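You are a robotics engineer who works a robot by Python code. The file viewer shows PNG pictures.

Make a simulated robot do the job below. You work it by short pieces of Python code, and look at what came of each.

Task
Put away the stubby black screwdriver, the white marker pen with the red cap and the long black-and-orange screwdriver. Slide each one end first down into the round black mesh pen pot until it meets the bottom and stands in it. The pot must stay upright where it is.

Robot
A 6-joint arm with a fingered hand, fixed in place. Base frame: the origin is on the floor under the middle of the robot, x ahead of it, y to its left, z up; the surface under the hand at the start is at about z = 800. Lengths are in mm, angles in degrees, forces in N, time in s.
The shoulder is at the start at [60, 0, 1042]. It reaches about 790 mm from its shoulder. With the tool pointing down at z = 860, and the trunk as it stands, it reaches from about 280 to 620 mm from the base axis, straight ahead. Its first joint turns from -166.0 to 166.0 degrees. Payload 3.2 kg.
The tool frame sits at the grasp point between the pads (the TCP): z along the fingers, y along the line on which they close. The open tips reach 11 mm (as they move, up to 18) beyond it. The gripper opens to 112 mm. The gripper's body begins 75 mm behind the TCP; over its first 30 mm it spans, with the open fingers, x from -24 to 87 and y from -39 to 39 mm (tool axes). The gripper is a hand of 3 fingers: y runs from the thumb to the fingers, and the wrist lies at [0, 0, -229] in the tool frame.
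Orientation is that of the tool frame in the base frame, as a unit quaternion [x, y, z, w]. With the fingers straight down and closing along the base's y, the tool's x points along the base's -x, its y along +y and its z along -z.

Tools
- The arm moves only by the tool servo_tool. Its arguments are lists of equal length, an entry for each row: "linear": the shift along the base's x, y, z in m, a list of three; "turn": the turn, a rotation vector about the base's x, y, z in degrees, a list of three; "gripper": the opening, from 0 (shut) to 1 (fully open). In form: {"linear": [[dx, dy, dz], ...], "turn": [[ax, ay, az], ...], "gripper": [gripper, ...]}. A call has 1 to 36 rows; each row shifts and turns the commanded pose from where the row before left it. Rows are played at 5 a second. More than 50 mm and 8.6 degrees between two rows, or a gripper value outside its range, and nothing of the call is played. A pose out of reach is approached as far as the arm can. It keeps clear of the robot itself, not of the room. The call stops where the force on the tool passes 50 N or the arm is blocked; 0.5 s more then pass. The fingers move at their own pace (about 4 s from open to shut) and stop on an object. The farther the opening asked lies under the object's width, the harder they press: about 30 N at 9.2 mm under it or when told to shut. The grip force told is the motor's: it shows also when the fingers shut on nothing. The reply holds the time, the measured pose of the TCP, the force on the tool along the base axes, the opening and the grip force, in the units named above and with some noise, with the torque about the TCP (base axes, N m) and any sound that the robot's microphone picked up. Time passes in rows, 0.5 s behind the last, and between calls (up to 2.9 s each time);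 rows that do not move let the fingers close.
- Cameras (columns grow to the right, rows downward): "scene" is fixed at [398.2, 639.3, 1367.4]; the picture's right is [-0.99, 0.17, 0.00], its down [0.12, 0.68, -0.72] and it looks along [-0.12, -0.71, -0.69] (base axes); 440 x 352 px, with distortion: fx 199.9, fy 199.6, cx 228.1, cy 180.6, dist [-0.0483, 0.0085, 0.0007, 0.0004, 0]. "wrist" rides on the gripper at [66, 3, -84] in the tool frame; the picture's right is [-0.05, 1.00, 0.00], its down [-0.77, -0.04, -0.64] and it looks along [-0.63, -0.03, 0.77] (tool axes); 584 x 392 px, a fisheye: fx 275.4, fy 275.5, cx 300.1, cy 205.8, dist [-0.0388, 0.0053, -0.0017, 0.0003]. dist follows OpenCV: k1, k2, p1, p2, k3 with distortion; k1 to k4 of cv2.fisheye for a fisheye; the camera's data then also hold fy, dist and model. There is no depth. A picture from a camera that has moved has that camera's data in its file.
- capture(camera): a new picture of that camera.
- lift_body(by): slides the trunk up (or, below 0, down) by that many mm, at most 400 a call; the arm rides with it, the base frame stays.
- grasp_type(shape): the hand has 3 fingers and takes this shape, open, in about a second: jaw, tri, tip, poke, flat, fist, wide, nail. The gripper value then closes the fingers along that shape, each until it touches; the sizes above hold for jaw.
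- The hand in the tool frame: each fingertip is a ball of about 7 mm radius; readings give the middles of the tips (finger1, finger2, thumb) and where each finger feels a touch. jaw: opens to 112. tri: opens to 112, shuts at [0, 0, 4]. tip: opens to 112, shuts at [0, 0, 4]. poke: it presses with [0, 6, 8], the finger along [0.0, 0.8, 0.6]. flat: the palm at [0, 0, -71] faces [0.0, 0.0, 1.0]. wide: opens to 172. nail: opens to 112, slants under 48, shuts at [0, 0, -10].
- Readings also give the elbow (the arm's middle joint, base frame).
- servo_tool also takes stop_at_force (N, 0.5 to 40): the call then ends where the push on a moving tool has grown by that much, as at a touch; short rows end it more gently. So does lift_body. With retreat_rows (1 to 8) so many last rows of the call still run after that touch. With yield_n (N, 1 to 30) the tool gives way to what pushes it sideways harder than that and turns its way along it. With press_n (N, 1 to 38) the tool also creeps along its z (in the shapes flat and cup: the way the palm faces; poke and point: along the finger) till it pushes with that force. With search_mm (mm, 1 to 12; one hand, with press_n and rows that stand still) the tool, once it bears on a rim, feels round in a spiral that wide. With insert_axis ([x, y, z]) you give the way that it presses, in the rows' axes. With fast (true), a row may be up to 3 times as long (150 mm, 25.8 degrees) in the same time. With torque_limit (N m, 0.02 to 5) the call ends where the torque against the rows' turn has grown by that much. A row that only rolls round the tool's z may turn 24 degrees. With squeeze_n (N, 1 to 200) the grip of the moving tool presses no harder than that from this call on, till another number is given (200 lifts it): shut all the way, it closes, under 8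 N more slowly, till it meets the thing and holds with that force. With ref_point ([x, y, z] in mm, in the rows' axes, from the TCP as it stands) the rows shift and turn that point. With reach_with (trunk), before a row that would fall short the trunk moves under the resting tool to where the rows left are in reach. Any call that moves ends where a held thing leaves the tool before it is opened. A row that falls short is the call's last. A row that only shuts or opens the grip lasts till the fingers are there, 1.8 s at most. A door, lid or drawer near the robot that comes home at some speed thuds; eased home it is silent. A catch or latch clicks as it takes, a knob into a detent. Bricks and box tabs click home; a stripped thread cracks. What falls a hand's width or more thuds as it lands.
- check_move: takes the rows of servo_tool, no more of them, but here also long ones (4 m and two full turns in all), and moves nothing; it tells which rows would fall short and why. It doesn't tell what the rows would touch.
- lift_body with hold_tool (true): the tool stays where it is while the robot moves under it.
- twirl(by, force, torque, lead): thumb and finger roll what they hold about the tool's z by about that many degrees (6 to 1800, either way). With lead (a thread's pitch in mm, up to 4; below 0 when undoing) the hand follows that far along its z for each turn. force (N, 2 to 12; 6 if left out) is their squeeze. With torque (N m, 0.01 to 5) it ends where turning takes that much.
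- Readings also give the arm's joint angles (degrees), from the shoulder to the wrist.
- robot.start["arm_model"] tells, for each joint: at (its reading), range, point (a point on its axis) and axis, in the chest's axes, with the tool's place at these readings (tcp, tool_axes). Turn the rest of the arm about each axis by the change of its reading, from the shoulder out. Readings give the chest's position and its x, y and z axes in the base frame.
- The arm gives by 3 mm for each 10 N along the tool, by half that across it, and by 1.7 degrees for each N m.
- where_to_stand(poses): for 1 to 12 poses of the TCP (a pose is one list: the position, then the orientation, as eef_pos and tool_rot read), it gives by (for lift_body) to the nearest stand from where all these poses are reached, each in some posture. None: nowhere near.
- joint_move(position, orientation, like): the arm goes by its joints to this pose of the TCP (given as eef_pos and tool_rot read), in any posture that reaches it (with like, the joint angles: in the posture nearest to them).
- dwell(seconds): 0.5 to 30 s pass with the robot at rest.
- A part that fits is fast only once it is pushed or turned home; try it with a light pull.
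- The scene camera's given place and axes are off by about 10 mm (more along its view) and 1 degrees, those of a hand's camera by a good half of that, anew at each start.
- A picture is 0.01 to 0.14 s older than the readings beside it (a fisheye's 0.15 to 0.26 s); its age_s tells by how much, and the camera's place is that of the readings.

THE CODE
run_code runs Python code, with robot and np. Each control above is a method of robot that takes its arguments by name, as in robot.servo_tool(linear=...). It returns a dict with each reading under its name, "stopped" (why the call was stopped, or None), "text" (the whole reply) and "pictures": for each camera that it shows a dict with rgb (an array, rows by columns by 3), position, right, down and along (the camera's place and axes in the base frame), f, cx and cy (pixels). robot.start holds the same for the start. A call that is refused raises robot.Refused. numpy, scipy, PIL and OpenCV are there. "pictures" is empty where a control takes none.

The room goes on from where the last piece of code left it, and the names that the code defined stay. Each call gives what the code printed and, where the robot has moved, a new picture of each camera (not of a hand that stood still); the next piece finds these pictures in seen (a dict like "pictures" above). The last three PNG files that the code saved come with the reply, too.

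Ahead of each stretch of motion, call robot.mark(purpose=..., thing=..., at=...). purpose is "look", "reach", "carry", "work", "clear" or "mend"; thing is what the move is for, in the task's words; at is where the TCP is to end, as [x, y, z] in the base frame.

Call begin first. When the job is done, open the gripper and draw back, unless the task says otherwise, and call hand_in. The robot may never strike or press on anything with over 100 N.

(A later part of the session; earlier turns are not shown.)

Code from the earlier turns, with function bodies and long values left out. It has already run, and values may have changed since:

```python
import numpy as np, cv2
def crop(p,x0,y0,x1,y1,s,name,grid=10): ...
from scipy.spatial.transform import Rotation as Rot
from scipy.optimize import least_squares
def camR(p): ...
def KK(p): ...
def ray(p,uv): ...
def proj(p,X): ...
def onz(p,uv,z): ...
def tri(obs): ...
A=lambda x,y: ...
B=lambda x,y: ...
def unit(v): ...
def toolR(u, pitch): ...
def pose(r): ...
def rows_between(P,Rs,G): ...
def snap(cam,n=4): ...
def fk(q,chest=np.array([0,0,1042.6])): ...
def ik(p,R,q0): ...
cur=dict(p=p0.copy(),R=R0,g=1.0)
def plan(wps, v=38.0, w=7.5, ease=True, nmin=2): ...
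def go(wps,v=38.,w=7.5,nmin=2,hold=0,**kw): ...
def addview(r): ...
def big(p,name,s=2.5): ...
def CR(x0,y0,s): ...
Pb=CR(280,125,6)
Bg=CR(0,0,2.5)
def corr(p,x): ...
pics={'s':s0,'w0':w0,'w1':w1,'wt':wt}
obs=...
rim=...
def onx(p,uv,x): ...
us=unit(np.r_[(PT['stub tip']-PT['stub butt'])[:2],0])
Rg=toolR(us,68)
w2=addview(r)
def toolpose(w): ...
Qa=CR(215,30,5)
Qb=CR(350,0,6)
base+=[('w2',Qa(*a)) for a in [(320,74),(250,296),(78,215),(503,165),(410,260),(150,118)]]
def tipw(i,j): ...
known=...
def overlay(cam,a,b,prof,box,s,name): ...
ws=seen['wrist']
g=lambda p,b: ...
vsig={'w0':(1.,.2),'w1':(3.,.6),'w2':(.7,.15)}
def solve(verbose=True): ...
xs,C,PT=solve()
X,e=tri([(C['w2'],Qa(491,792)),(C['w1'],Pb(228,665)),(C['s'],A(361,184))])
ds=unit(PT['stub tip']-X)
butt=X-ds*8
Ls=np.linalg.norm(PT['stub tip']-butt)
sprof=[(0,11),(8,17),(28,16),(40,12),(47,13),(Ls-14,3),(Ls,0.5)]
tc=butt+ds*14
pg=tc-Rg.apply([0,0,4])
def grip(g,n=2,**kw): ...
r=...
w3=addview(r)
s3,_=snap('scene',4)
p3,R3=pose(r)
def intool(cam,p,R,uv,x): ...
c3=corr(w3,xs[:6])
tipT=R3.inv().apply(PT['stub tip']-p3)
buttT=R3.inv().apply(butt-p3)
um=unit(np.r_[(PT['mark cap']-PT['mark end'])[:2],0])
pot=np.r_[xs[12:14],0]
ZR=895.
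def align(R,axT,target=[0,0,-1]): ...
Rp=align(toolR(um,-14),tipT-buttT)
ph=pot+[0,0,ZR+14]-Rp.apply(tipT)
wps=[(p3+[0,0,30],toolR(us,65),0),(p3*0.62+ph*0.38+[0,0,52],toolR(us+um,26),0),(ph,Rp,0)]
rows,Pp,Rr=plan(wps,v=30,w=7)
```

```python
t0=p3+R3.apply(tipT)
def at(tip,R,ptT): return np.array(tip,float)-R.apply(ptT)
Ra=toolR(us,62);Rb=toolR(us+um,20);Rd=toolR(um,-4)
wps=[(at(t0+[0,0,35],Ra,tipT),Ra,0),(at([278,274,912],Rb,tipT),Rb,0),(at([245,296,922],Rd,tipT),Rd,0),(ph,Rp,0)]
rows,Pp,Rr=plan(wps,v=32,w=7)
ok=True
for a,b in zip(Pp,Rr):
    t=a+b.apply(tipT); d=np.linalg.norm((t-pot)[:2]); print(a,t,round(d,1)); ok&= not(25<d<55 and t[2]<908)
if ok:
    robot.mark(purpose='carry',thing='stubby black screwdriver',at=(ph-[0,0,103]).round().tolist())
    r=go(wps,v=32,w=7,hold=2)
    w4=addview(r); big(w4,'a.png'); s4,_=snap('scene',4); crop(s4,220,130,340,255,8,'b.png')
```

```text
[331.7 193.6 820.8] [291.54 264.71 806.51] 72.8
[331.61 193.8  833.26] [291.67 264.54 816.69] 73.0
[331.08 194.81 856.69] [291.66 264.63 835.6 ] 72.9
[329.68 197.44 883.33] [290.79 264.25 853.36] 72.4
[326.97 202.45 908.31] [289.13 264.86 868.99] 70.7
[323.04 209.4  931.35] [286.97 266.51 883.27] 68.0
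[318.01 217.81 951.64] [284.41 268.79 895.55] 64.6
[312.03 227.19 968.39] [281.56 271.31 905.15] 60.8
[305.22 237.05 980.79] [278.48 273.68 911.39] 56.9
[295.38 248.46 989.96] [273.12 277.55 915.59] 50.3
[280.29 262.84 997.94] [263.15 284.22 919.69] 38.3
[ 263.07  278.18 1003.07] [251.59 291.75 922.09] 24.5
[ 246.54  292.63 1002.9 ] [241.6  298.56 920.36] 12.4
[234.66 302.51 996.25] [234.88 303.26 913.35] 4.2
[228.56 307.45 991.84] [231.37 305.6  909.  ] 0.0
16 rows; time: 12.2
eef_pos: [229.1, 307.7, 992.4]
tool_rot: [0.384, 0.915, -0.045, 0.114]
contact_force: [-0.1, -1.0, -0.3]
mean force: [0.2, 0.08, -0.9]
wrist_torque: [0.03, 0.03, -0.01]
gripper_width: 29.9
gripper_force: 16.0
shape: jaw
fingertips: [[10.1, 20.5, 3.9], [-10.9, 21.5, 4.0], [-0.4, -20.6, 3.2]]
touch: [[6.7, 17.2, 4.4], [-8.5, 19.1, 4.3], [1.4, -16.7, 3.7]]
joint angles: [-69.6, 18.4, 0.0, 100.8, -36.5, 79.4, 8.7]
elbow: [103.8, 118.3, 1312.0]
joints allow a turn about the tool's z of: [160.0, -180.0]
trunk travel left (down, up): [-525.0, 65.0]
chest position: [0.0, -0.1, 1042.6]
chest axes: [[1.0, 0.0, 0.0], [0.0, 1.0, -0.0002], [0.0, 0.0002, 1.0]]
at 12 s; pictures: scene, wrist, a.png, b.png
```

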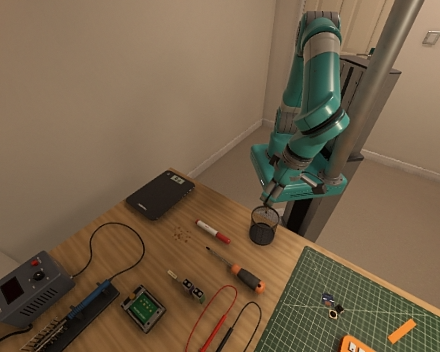

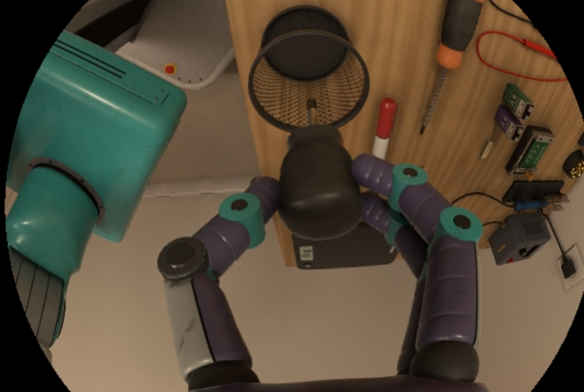

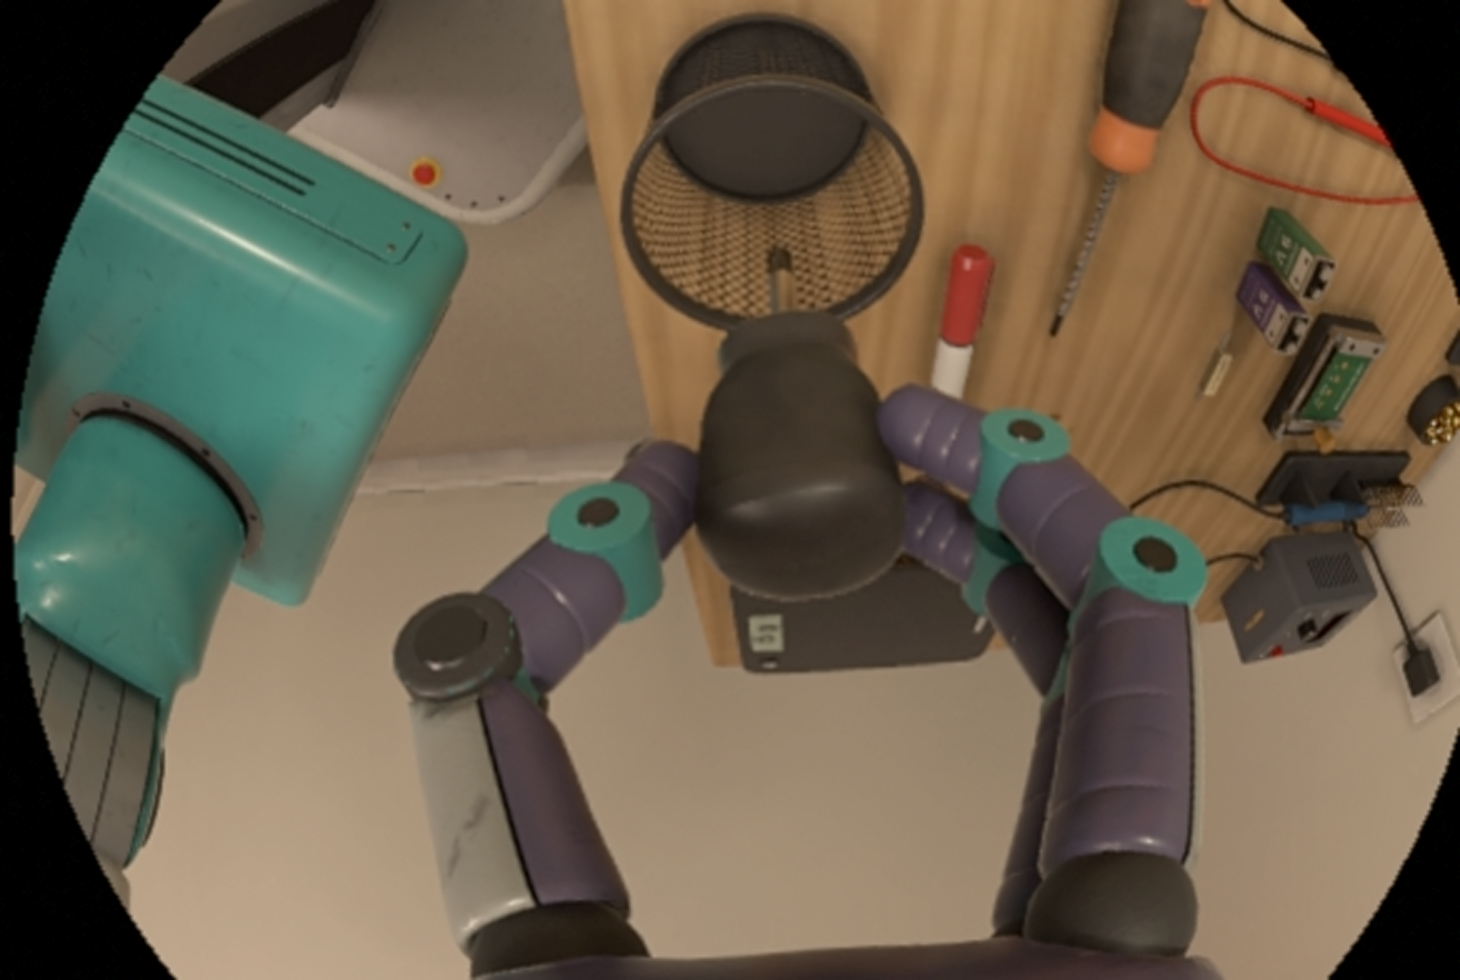

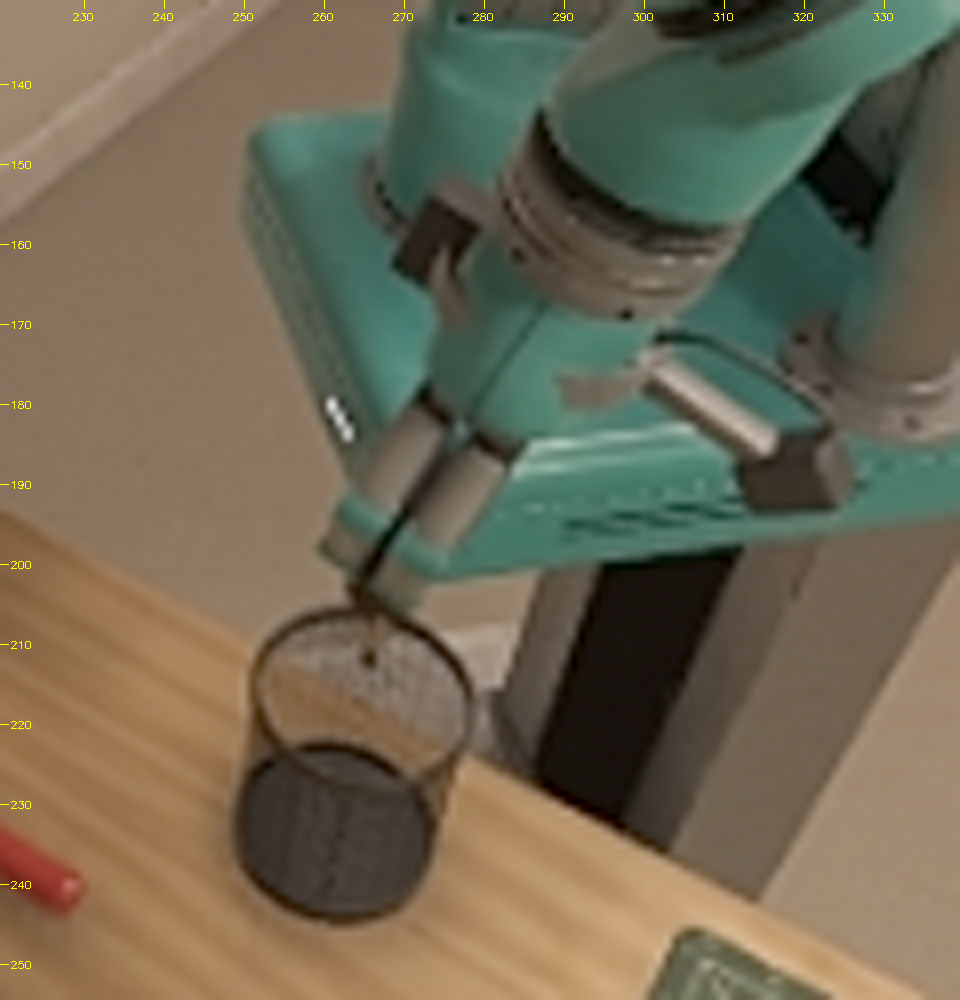

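```python
p4,R4=pose(r); c4=corr(w4,xs[:6]); print(R4.inv().apply(w4['position']-p4))
from scipy.ndimage import map_coordinates
def rimpts(cam,cx,cy,z,rad,angs):
    gray=cam['rgb'][...,0].astype(float); out=[]
    for a in np.radians(angs):
        e=np.array([np.cos(a),np.sin(a),0]); rr=np.linspace(rad-6,rad+9,61)
        uv=proj(cam,np.array([cx,cy,z])+np.outer(rr,e)); v=map_coordinates(gray,uv[:,::-1].T,order=1)
        out.append((np.degrees(a),v))
    return out
overlay(c4,pot+[0,0,800],pot+[0,0,900],[(0,41),(7,41),(94,37.3),(94,40.8)],(235,0,385,145),7,'a.png')
crop(w4,360,0,560,170,5,'b.png')
```

```text
[ 66.39   3.42 -83.64]
at 12 s; pictures: a.png, b.png
```

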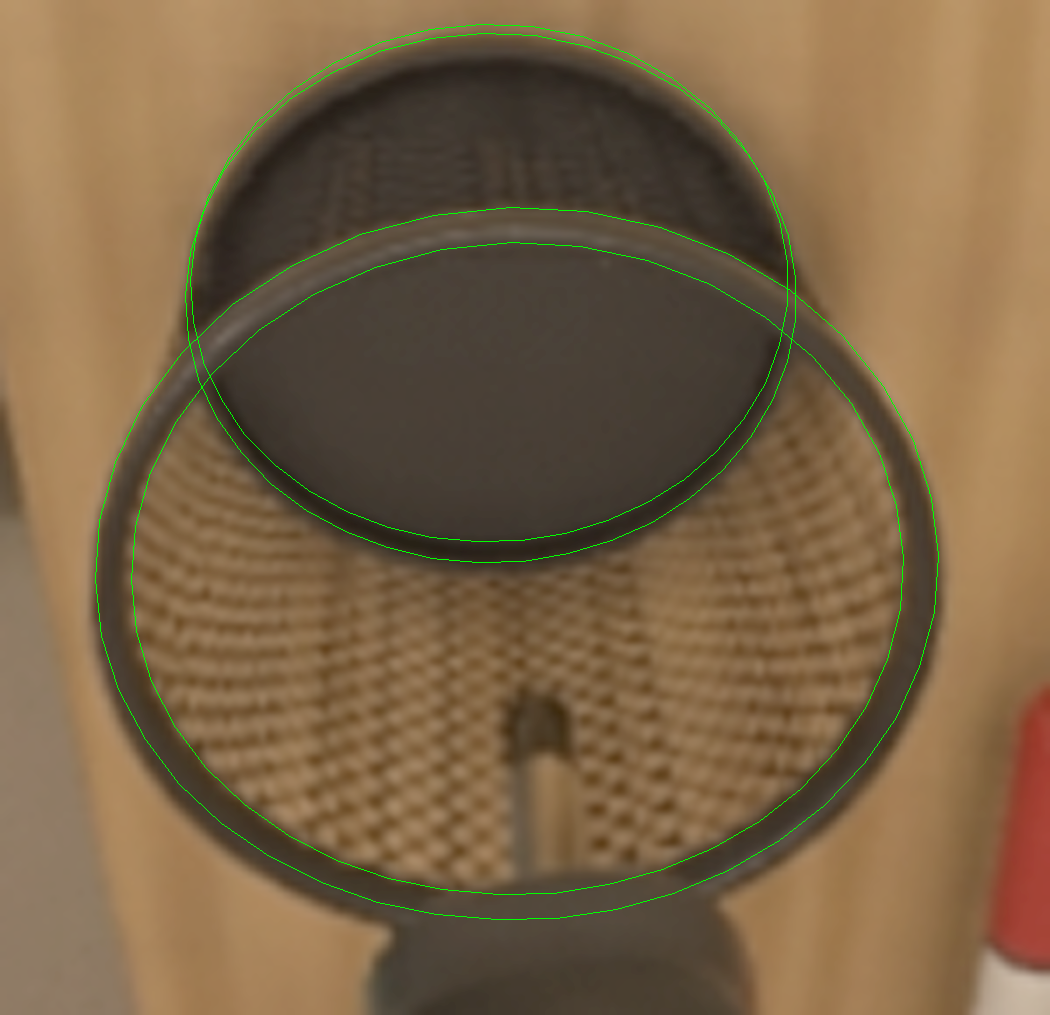

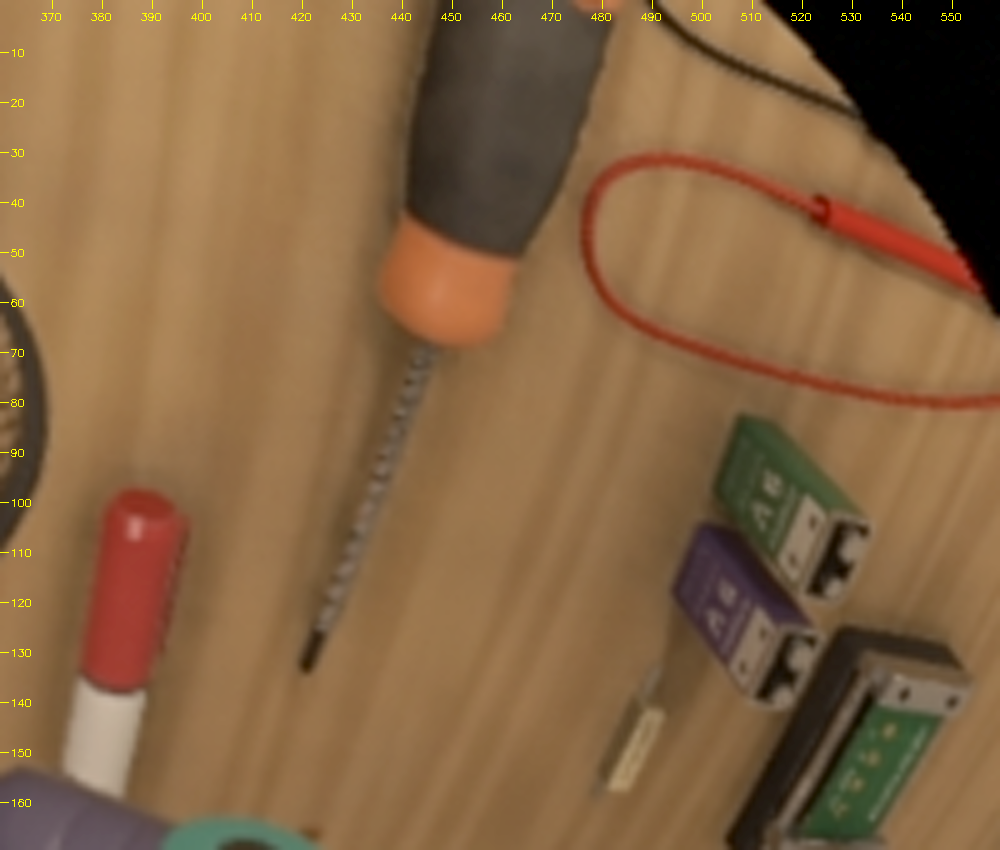

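```python
Ua=CR(235,0,7);Ub=CR(360,0,5)
pics['w4']=w4;vsig['w4']=(.7,.15)
rim+=[('w4',Ua(*a)) for a in [(520,231),(113,585),(922,575),(225,330),(800,325),(290,862),(770,842),(160,740),(885,720)]]
base+=[('w4',Ua(*a)) for a in [(490,38),(490,572),(240,160),(740,160)]]
obs['long tip'].append(('w4',Ub(305,673)));obs['long blk'].append(('w4',Ub(319,632)));obs['probe2'].append(('w4',Ub(818,209)));obs['mark cap'].append(('w4',Ub(143,502)))
obs['mark join']+=[('w4',Ub(114,676)),('w2',Qb(405,738))]
obs['batt+'].append(('w4',Ub(747,671)));obs['batt2+'].append(('w4',Ub(797,565)))
xs,C,PT=solve()
pot=np.r_[xs[12:14],0]; zr=xs[14]
def fingerpts(dopen):
    out=[]
    for a,b,sg in [([10.1,20.5,3.9],[10,32,-11.3],1),([-10.5,21.5,4],[-10,32.7,-11.3],1),([0,-20.6,3.2],[0,-27.7,-14.5],-1)]:
        a=np.array(a)+[0,sg*dopen/2,0]; b=np.array(b)+[0,sg*dopen/2*.72,0]
        for t in np.linspace(0,1,12): out.append(np.r_[a*(1-t)+b*t,6.8+.9*t])
    return np.array(out)
def clear(p,R,dopen):
    F=fingerpts(dopen); W=p+R.apply(F[:,:3]); rr=np.linalg.norm((W-pot)[:,:2],axis=1)
    return np.min(np.hypot(np.maximum(39.0-rr,0),np.maximum(W[:,2]-zr,0))-1.8-F[:,3])
from scipy.optimize import minimize
nm=np.cross(um,[0,0,1])
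for z in [884,886,888,890,892,894,896]:
  for do in [0,5]:
    s=minimize(lambda v:-clear(pot+um*v[0]+nm*v[1]+[0,0,z],Rp,do),[-3,-3],method='Nelder-Mead'); print(z,do,s.x,round(-s.fun,1),round(clear(pot+um*-3+nm*-3.5+[0,0,z],Rp,do),1),'tip',(z+Rp.apply(tipT)[2]).round(1))
S8=CR(220,130,8)
X,e=tri([(C['w4'],Ua(540,692)),(C['s'],S8(368,666))]);print(X,e,R4.inv().apply(X-p4),tipT)
```

```text
wrist [-7.14  1.85 -3.19  0.03 -0.12  0.08] [0.68 0.56 0.99 0.2  0.2  0.21]
scene [ 1.95 -2.21  3.38  0.72 -0.11 -0.28]
pot [231.25 305.62 894.42  38.97 807.41  41.05] [0.73 0.76 0.94 0.24 1.23 0.51]
[[-0.34  0.31 -0.05 -0.02 -0.1  -0.06]
 [-2.22  0.29 -1.21 -0.1  -0.05 -0.26]
 [ 0.48 -0.03 -0.04  0.01  0.1   0.09]
 [ 0.05 -0.42  0.27  0.04 -0.02 -0.01]]
rms 0.4992227127658275 2.356298954622714
stub tip [291.54 264.88 806.72] [0.96 0.99 1.26]
stub butt [336.69 186.02 817.25] [1.33 1.44 2.78]
mark end [436.02 224.11 809.13] [1.66 1.22 2.2 ]
mark join [373.57 286.26 809.63] [1.01 1.01 1.17]
mark cap [339.97 321.7  808.47] [1.24 1.06 1.88]
long tip [412.73 323.19 803.89] [1.18 1.09 1.25]
long j1 [328.18 417.11 814.68] [1.22 1.13 1.6 ]
long butt [277.02 475.26 815.53] [1.41 1.28 2.12]
hole [287.75 467.5  830.87] [1.21 1.22 1.58]
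stub blk [298.57 252.34 808.39] [0.91 0.92 1.16]
long blk [401.88 333.7  806.71] [1.16 1.02 1.2 ]
long neck [344.59 399.51 812.71] [1.17 1.2  1.34]
stain1 [474.08 291.28 799.25] [1.4  1.24 1.43]
stain2 [496.59 267.81 799.62] [1.54 1.25 1.53]
stain3 [496.39 236.79 799.33] [1.51 1.17 1.56]
batt+ [465.39 428.77 838.23] [1.78 1.59 1.41]
batt2+ [440.36 453.17 838.55] [1.72 1.68 1.43]
probe [370.75 538.45 804.47] [1.81 3.92 2.54]
probe2 [381.98 511.82 804.37] [1.69 2.06 1.76]
884 0 [-2.64 -3.34] -0.8 -0.9 tip 801.2
884 5 [-2.86 -3.36] -2.4 -2.5 tip 801.2
886 0 [-4.1  -3.56] -0.1 -0.5 tip 803.2
886 5 [-4.7  -3.47] -1.8 -2.2 tip 803.2
888 0 [-5.6  -3.63] 0.5 -0.3 tip 805.2
888 5 [-6.03 -3.5 ] -1.2 -1.9 tip 805.2
890 0 [-6.36 -3.62] 1.3 0.4 tip 807.2
890 5 [-6.57 -3.42] -0.4 -1.2 tip 807.2
892 0 [-6.54 -3.52] 2.1 1.4 tip 809.2
892 5 [-6.37 -3.26] 0.5 -0.0 tip 809.2
894 0 [-6.27 -3.33] 3.1 2.6 tip 811.2
894 5 [-5.79 -3.03] 1.5 1.3 tip 811.2
896 0 [-5.69 -3.1 ] 4.2 3.9 tip 813.2
896 5 [-5.23 -2.79] 2.5 2.1 tip 813.2
[232.13 306.17 911.61] [0.10994102982527595, 0.10994102982534834] [16.53  0.67 79.15] [17.34  0.59 81.07]
at 12 s; pictures: none, as the robot has not moved
```

```python
tipT=np.array([16.7,0.65,80.3]); ax=unit(tipT-buttT)
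Rq=align(Rp,ax,[0,0,-1]+um*0.07+nm*0.045)
for z in [891,892,893,894,895]:
    s=minimize(lambda v:-clear(pot+um*v[0]+nm*v[1]+[0,0,z],Rq,5),[-3,-3],method='Nelder-Mead'); p=pot+um*s.x[0]+nm*s.x[1]+[0,0,z]; t=p+Rq.apply(tipT)-pot
    print(z,s.x,round(-s.fun,1),t@um,t@nm,t[2])
    if z==894: pq=p
cur['p']=p4
robot.mark(purpose='carry',thing='stubby black screwdriver',at=pq.round().tolist())
r=go([(pq+[0,0,45],Rq,0),(pq,Rq,0)],v=12,stop_at_force=2.0,hold=2)
w5=addview(r); crop(w5,190,90,450,280,5,'a.png'); s5,_=snap('scene',4); crop(s5,230,170,310,255,10,'b.png')
c5=corr(w5,xs[:6]); overlay(c5,pot+[0,0,800],pot+[0,0,900],[(94.4,37.2),(94.4,40.8)],(190,90,450,290),5,'c.png')
```

```text
891 [-3.95 -2.24] 0.5 -1.5574702514847163 2.1561456871759224 809.1325053817827
892 [-3.68 -2.15] 1.0 -1.2812790671688248 2.2484563489974936 810.1325053817827
893 [-3.52 -2.1 ] 1.5 -1.1273638200167073 2.3018004083805637 811.1325053817827
894 [-3.29 -2.01] 2.0 -0.894428783638291 2.3948848372404257 812.1325053817827
895 [-3.11 -1.95] 2.5 -0.7086854403603293 2.4492648323906305 813.1325053817827
11 rows; time: 17.0
eef_pos: [231.8, 303.0, 894.7]
tool_rot: [0.387, 0.917, -0.014, 0.092]
contact_force: [-0.9, -0.4, -0.2]
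wrist_torque: [0.02, 0.03, 0.01]
gripper_width: 29.7
gripper_force: 15.8
shape: jaw
fingertips: [[10.1, 20.5, 3.9], [-10.9, 21.5, 4.0], [-0.4, -20.6, 3.2]]
touch: [[7.3, 17.9, 5.1], [-8.1, 19.9, 3.6], [1.1, -17.6, 3.4]]
joint angles: [-67.3, 25.1, 0.0, 114.1, -28.6, 50.7, 21.2]
elbow: [115.9, 142.0, 1297.4]
joints allow a turn about the tool's z of: [150.0, -190.0]
trunk travel left (down, up): [-525.0, 65.0]
chest position: [0.1, -0.1, 1042.5]
chest axes: [[1.0, 0.0, 0.0], [0.0, 1.0, -0.0002], [0.0, 0.0002, 1.0]]
stopped in row 10: the force on the tool changed by as much as was asked; the commanded pose now lies on the row's line, as far along as the tool got
at 17 s; pictures: scene, wrist, a.png, b.png, c.png
```

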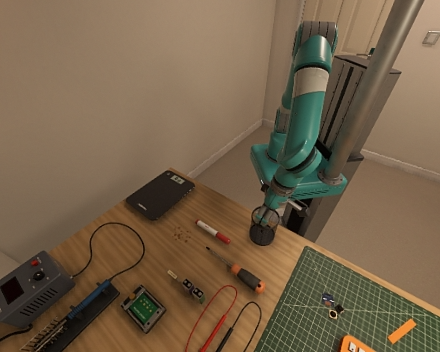

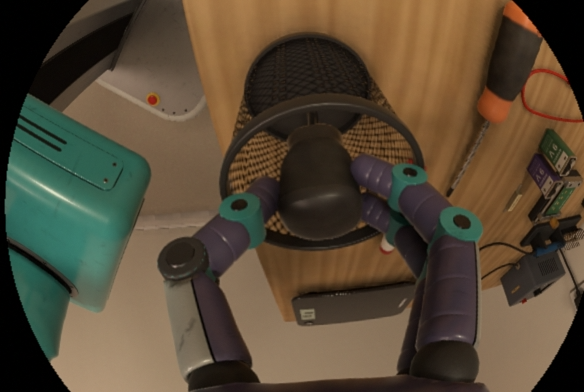

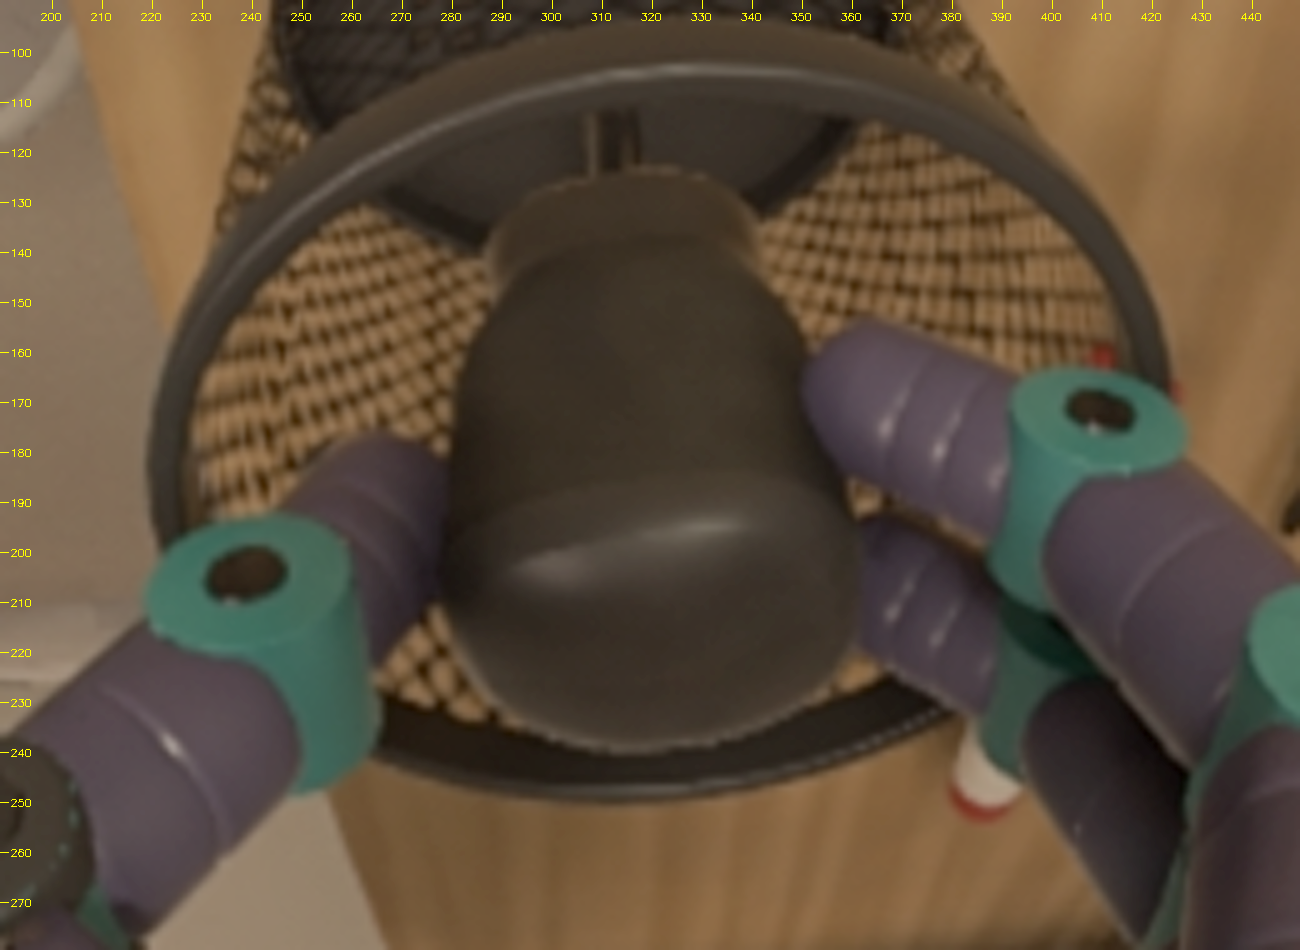

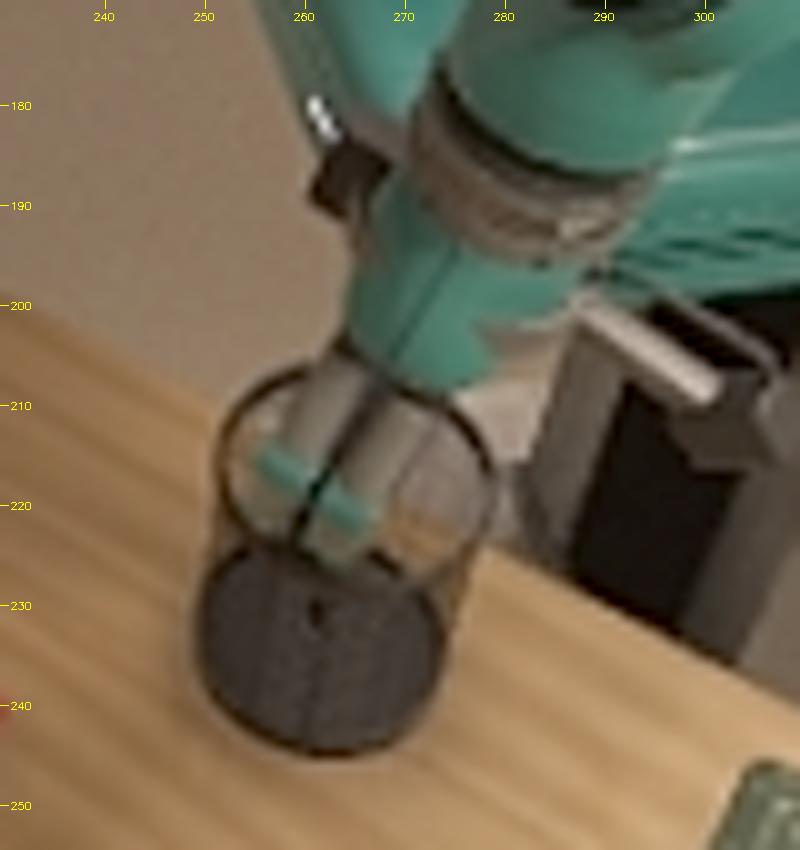

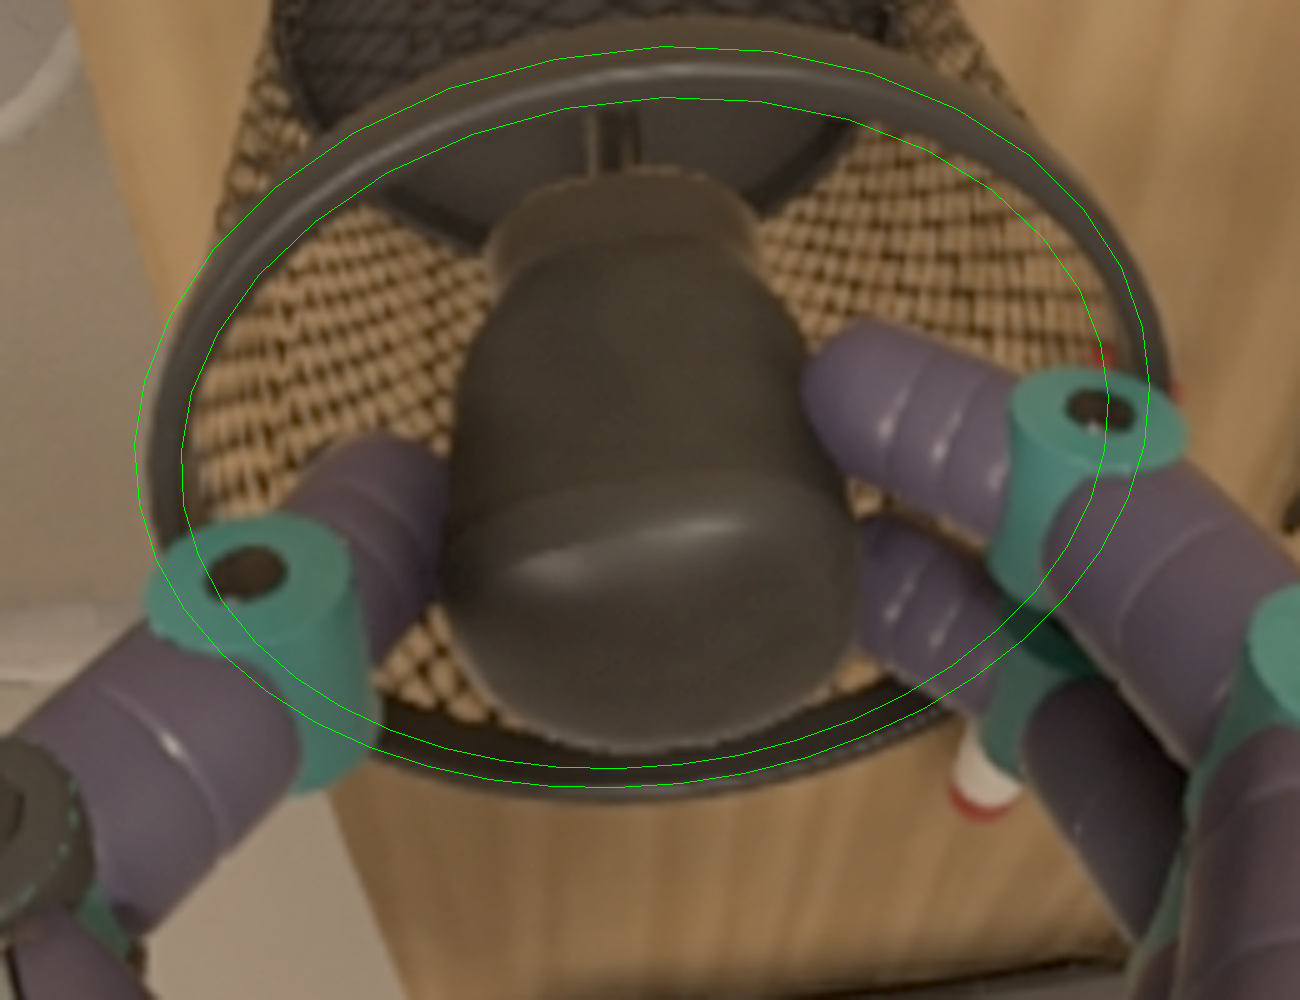

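```python
robot.mark(purpose='clear',thing='stubby black screwdriver',at=(cur['p']+[0,0,40]).round().tolist())
d=(-nm*0.8+[0,0,0.8])
r=robot.servo_tool(linear=[(d/1000).tolist(),[0,0,0],[0,0,0]],turn=[[0,0,0]]*3,gripper=[0.305]*3); print(r['text'])
cur['p'],cur['R']=pose(r);cur['g']=0.305
w6=addview(r); crop(w6,190,20,450,280,4,'a.png'); s6,_=snap('scene',4); crop(s6,230,170,310,255,10,'b.png')
```

```text
time: 17.8
eef_pos: [230.8, 302.5, 896.0]
tool_rot: [0.387, 0.917, -0.014, 0.092]
contact_force: [-0.1, 0.9, 0.8]
mean force: [0.35, 0.2, 0.76]
wrist_torque: [0.04, 0.0, -0.02]
gripper_width: 32.9
gripper_force: 0.0
shape: jaw
fingertips: [[9.9, 21.8, 4.2], [-9.9, 24.5, 4.3], [0.3, -22.3, 2.3]]
touch: [[11.7, 37.7, -2.9], [-8.9, 26.2, 3.1], [0.8, -28.1, -0.9]]
joint angles: [-67.4, 24.9, 0.0, 114.4, -28.6, 50.6, 21.3]
elbow: [120.4, 142.4, 1298.5]
joints allow a turn about the tool's z of: [150.0, -190.0]
trunk travel left (down, up): [-525.0, 65.0]
chest position: [0.1, -0.2, 1042.6]
chest axes: [[1.0, 0.0, 0.0], [0.0, 1.0, -0.0001], [0.0, 0.0001, 1.0]]
at 18 s; pictures: scene, wrist, a.png, b.png
```

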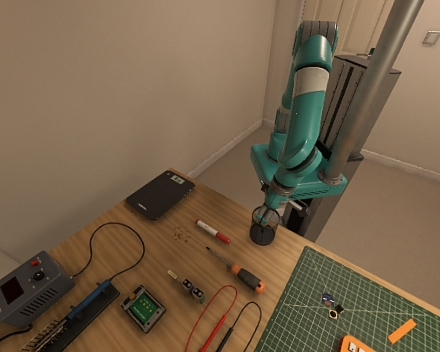

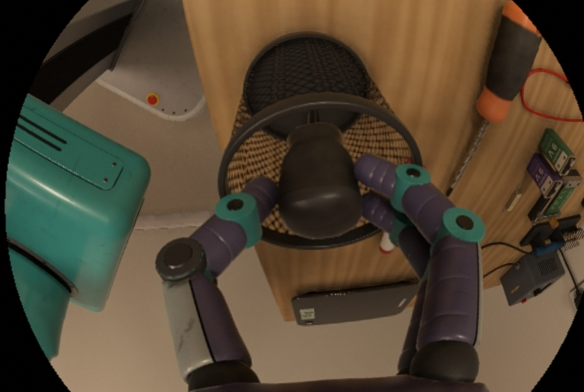

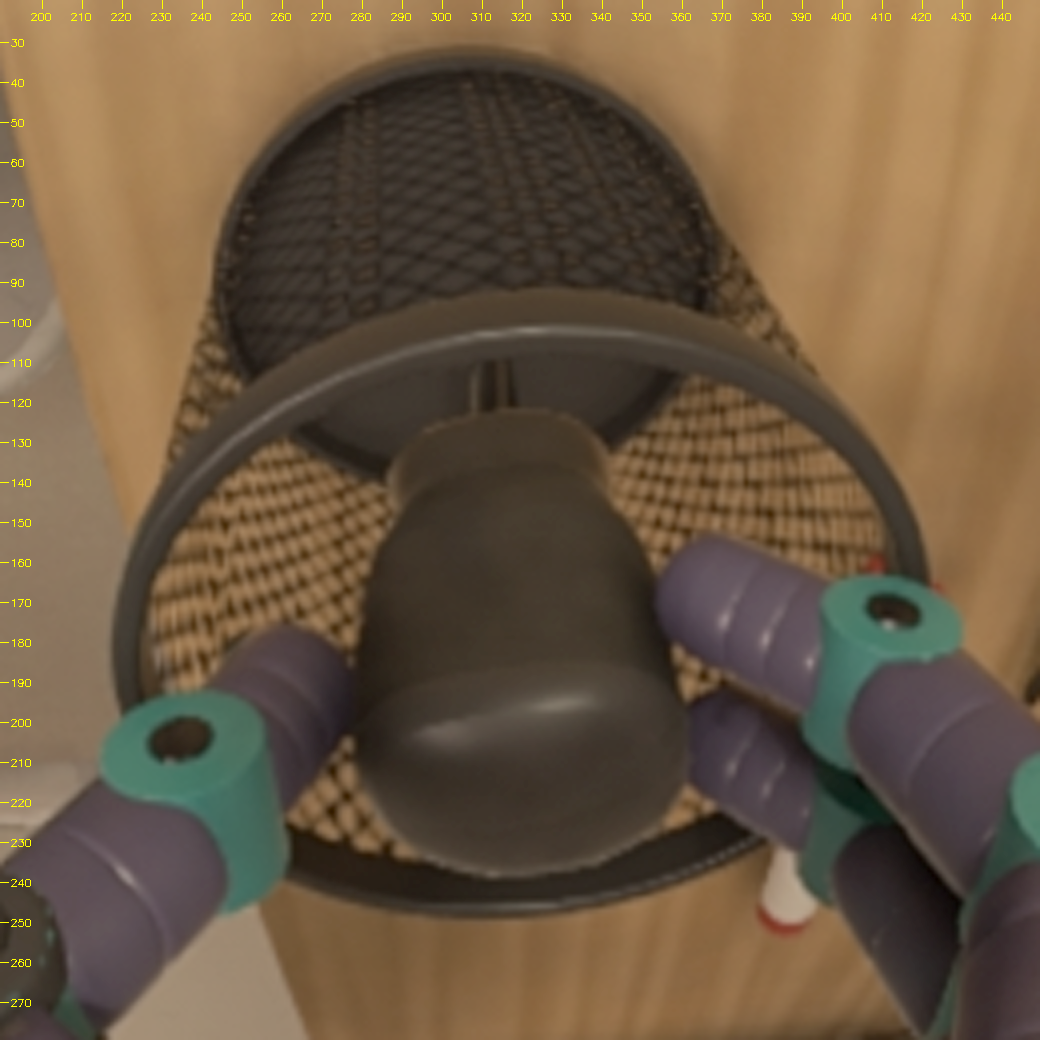

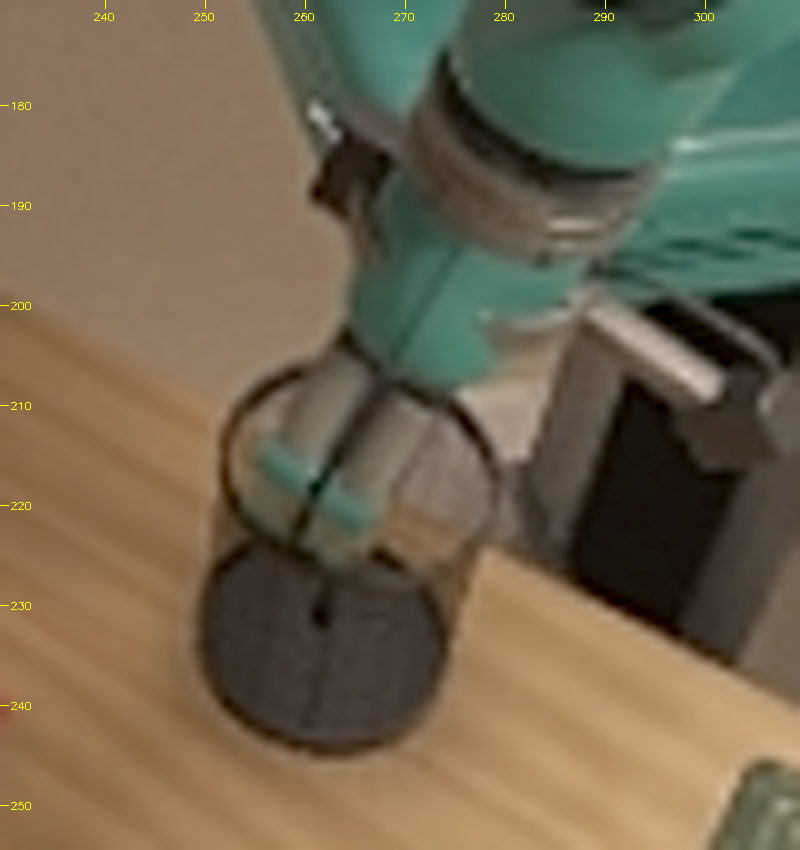

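```python
crop(seen['wrist'],190,20,450,280,4,'c.png')
r=robot.servo_tool(linear=[[0,0,0.003],[0,0,0],[0,0,0]],turn=[[0,0,0]]*3,gripper=[0.305,0.337,0.337]); print(r['text'])
cur['p'],cur['R']=pose(r);cur['g']=0.337
w7=addview(r); crop(w7,190,20,450,280,4,'a.png'); s7,_=snap('scene',4); crop(s7,230,170,310,255,10,'b.png')
```

```text
time: 19.1
eef_pos: [230.2, 302.8, 898.6]
tool_rot: [0.387, 0.917, -0.014, 0.092]
contact_force: [-0.4, -0.5, 0.7]
mean force: [0.5, 0.43, 0.22]
wrist_torque: [0.03, 0.03, -0.02]
gripper_width: 37.1
gripper_force: 0.1
shape: jaw
fingertips: [[10.5, 24.1, 4.4], [-9.4, 25.7, 4.6], [0.2, -26.5, 2.9]]
touch: [[12.3, 35.7, 0.3], -, [1.7, -34.3, -1.5]]
joint angles: [-67.4, 24.5, 0.0, 114.1, -28.6, 51.4, 20.8]
elbow: [120.1, 143.5, 1297.8]
joints allow a turn about the tool's z of: [150.0, -190.0]
trunk travel left (down, up): [-525.0, 65.0]
chest position: [0.1, -0.1, 1042.6]
chest axes: [[1.0, 0.0, 0.0], [0.0, 1.0, -0.0001], [0.0, 0.0001, 1.0]]
at 19 s; pictures: scene, wrist, c.png, a.png, b.png
```

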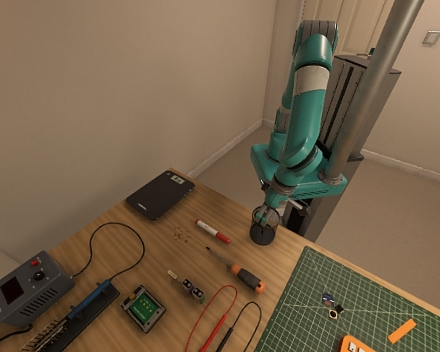

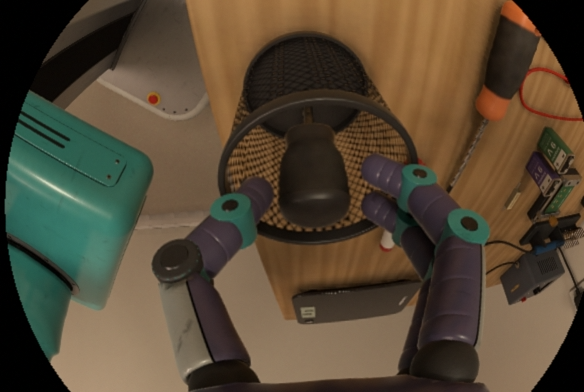

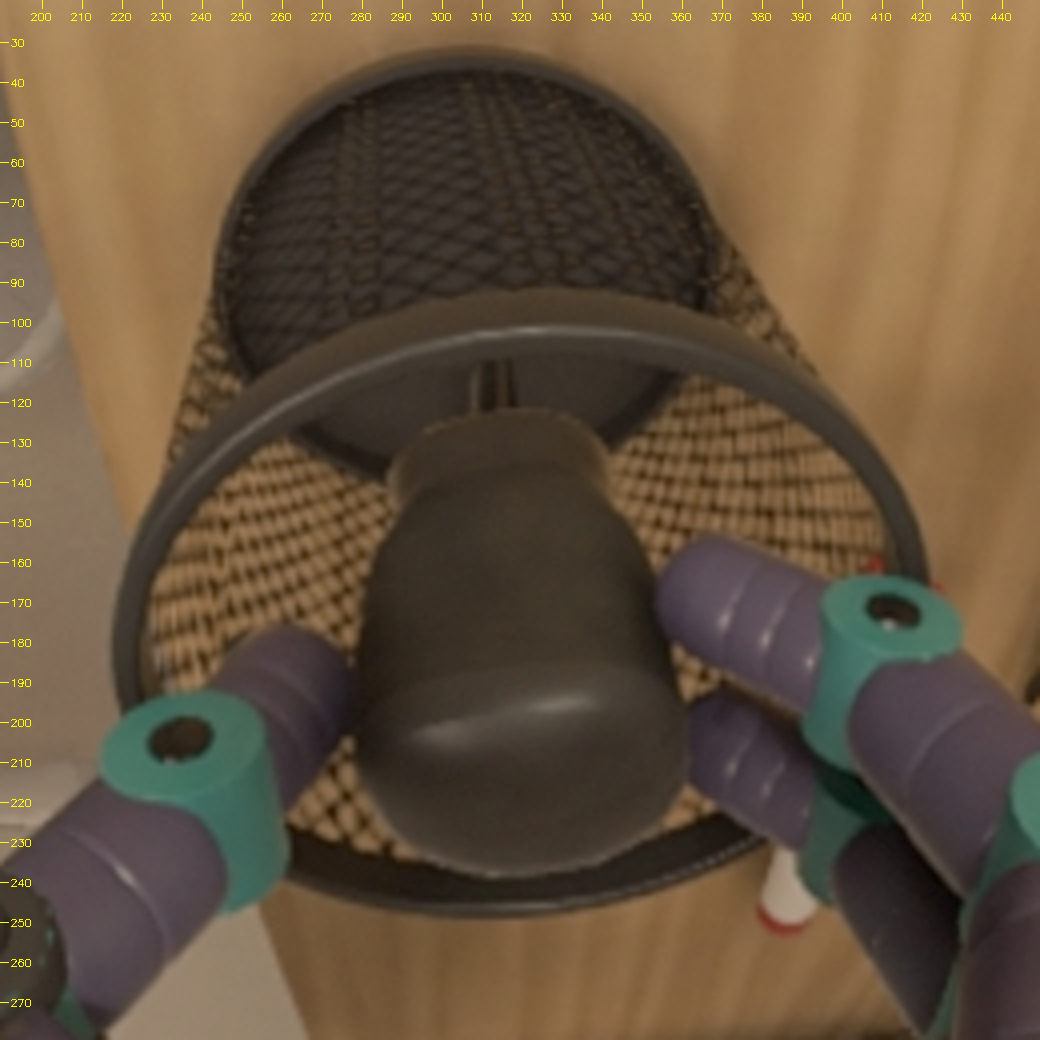

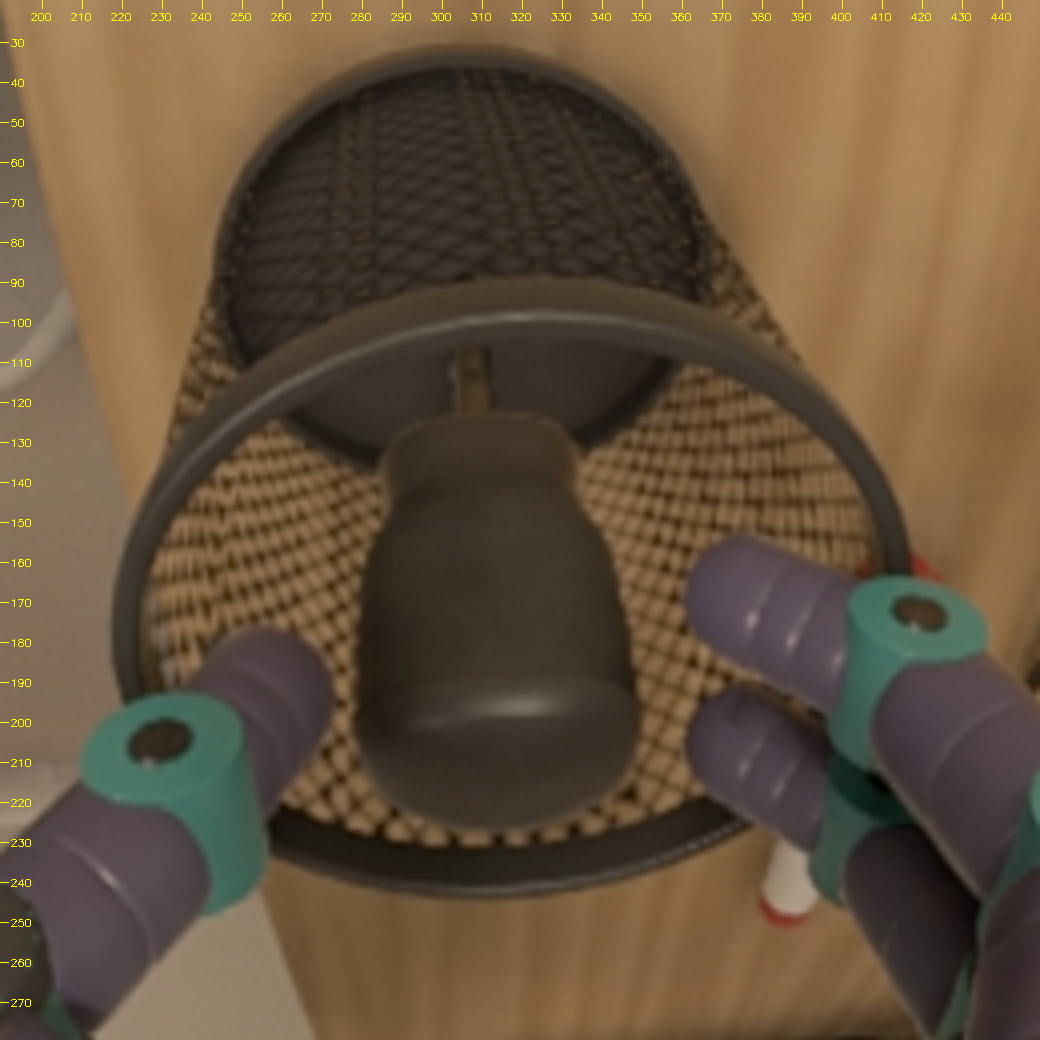

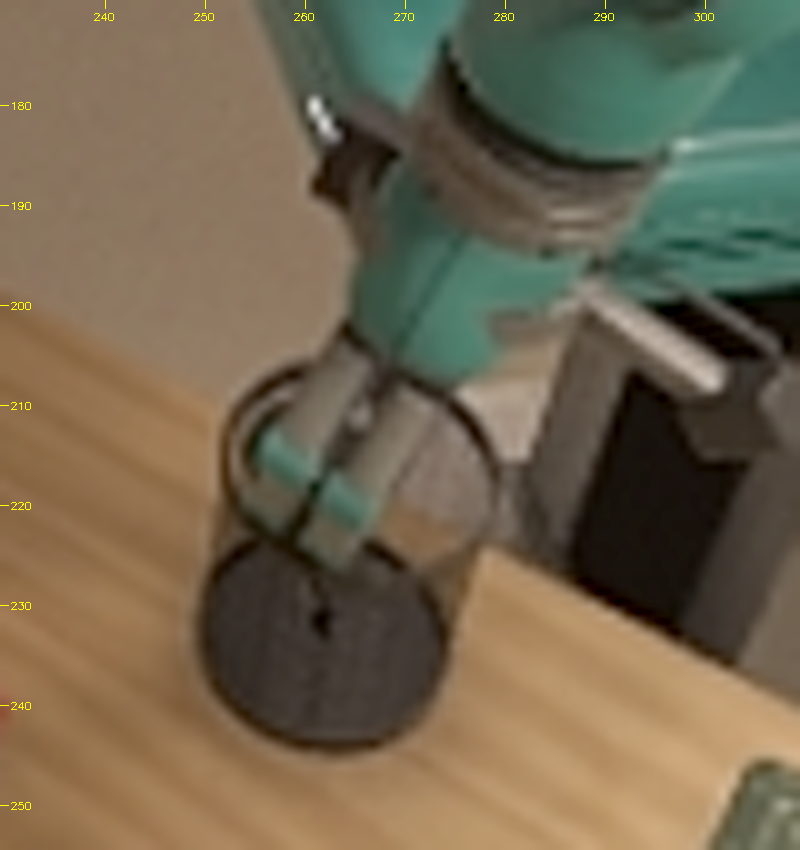

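```python
mE=PT['mark end'].copy();mC=PT['mark cap'].copy();mE[2]=808.3;mC[2]=808.8
um2=unit(np.r_[(mC-mE)[:2],0]);Lm=np.linalg.norm(mC-mE);print(Lm,um2)
Rm=toolR(um2,-8); pm=mC-um2*19; pm[2]=809; pm=pm-Rm.apply([0,0,4])
robot.mark(purpose='clear',thing='stubby black screwdriver',at=(cur['p']+[0,0,30]).round().tolist())
r=go([(cur['p']+[0,0,30],cur['R'],0.337)],v=14)
s8,_=snap('scene',2); crop(s8,230,170,310,255,10,'c.png')
if 'touch' not in r['text']:
    robot.mark(purpose='reach',thing='white marker pen with the red cap',at=pm.round().tolist())
    r=go([([315,306,925],Rm,0.38),(pm+[0,0,42],Rm,0.38)],v=30,hold=2)
    w8=addview(r); big(w8,'a.png'); s8,_=snap('scene',6); crop(s8,190,170,300,260,10,'b.png')
```

```text
136.93184820025155 [-0.7   0.71  0.  ]
3 rows; time: 20.2
eef_pos: [231.1, 302.1, 928.7]
tool_rot: [0.388, 0.917, -0.014, 0.091]
contact_force: [-0.2, -1.1, 0.4]
wrist_torque: [0.01, 0.03, -0.01]
gripper_width: 38.0
gripper_force: 0.0
shape: jaw
fingertips: [[10.1, 25.4, 3.1], [-9.4, 25.7, 4.6], [0.2, -26.5, 2.9]]
joint angles: [-67.3, 20.8, 0.0, 112.2, -29.2, 57.9, 16.9]
elbow: [114.8, 123.8, 1306.3]
joints allow a turn about the tool's z of: [150.0, -190.0]
trunk travel left (down, up): [-525.0, 65.0]
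chest position: [0.1, -0.2, 1042.6]
chest axes: [[1.0, 0.0, 0.0], [0.0, 1.0, -0.0001], [0.0, 0.0001, 1.0]]
8 rows; time: 21.9
eef_pos: [354.9, 307.6, 854.9]
tool_rot: [0.387, 0.919, -0.029, 0.062]
contact_force: [-0.1, 1.7, -0.3]
mean force: [0.07, 0.34, -0.14]
wrist_torque: [-0.01, 0.01, 0.0]
gripper_width: 43.0
gripper_force: 0.1
shape: jaw
fingertips: [[10.0, 28.0, 3.9], [-9.9, 27.5, 3.8], [0.0, -28.8, 3.9]]
joint angles: [-50.4, 41.5, 0.0, 93.5, -25.2, 54.5, -0.8]
elbow: [202.8, 170.4, 1240.7]
joints allow a turn about the tool's z of: [170.0, -170.0]
trunk travel left (down, up): [-525.0, 65.0]
chest position: [0.0, -0.2, 1042.6]
chest axes: [[1.0, 0.0, 0.0001], [0.0, 1.0, -0.0001], [-0.0001, 0.0001, 1.0]]
at 22 s; pictures: scene, wrist, c.png, a.png, b.png
```

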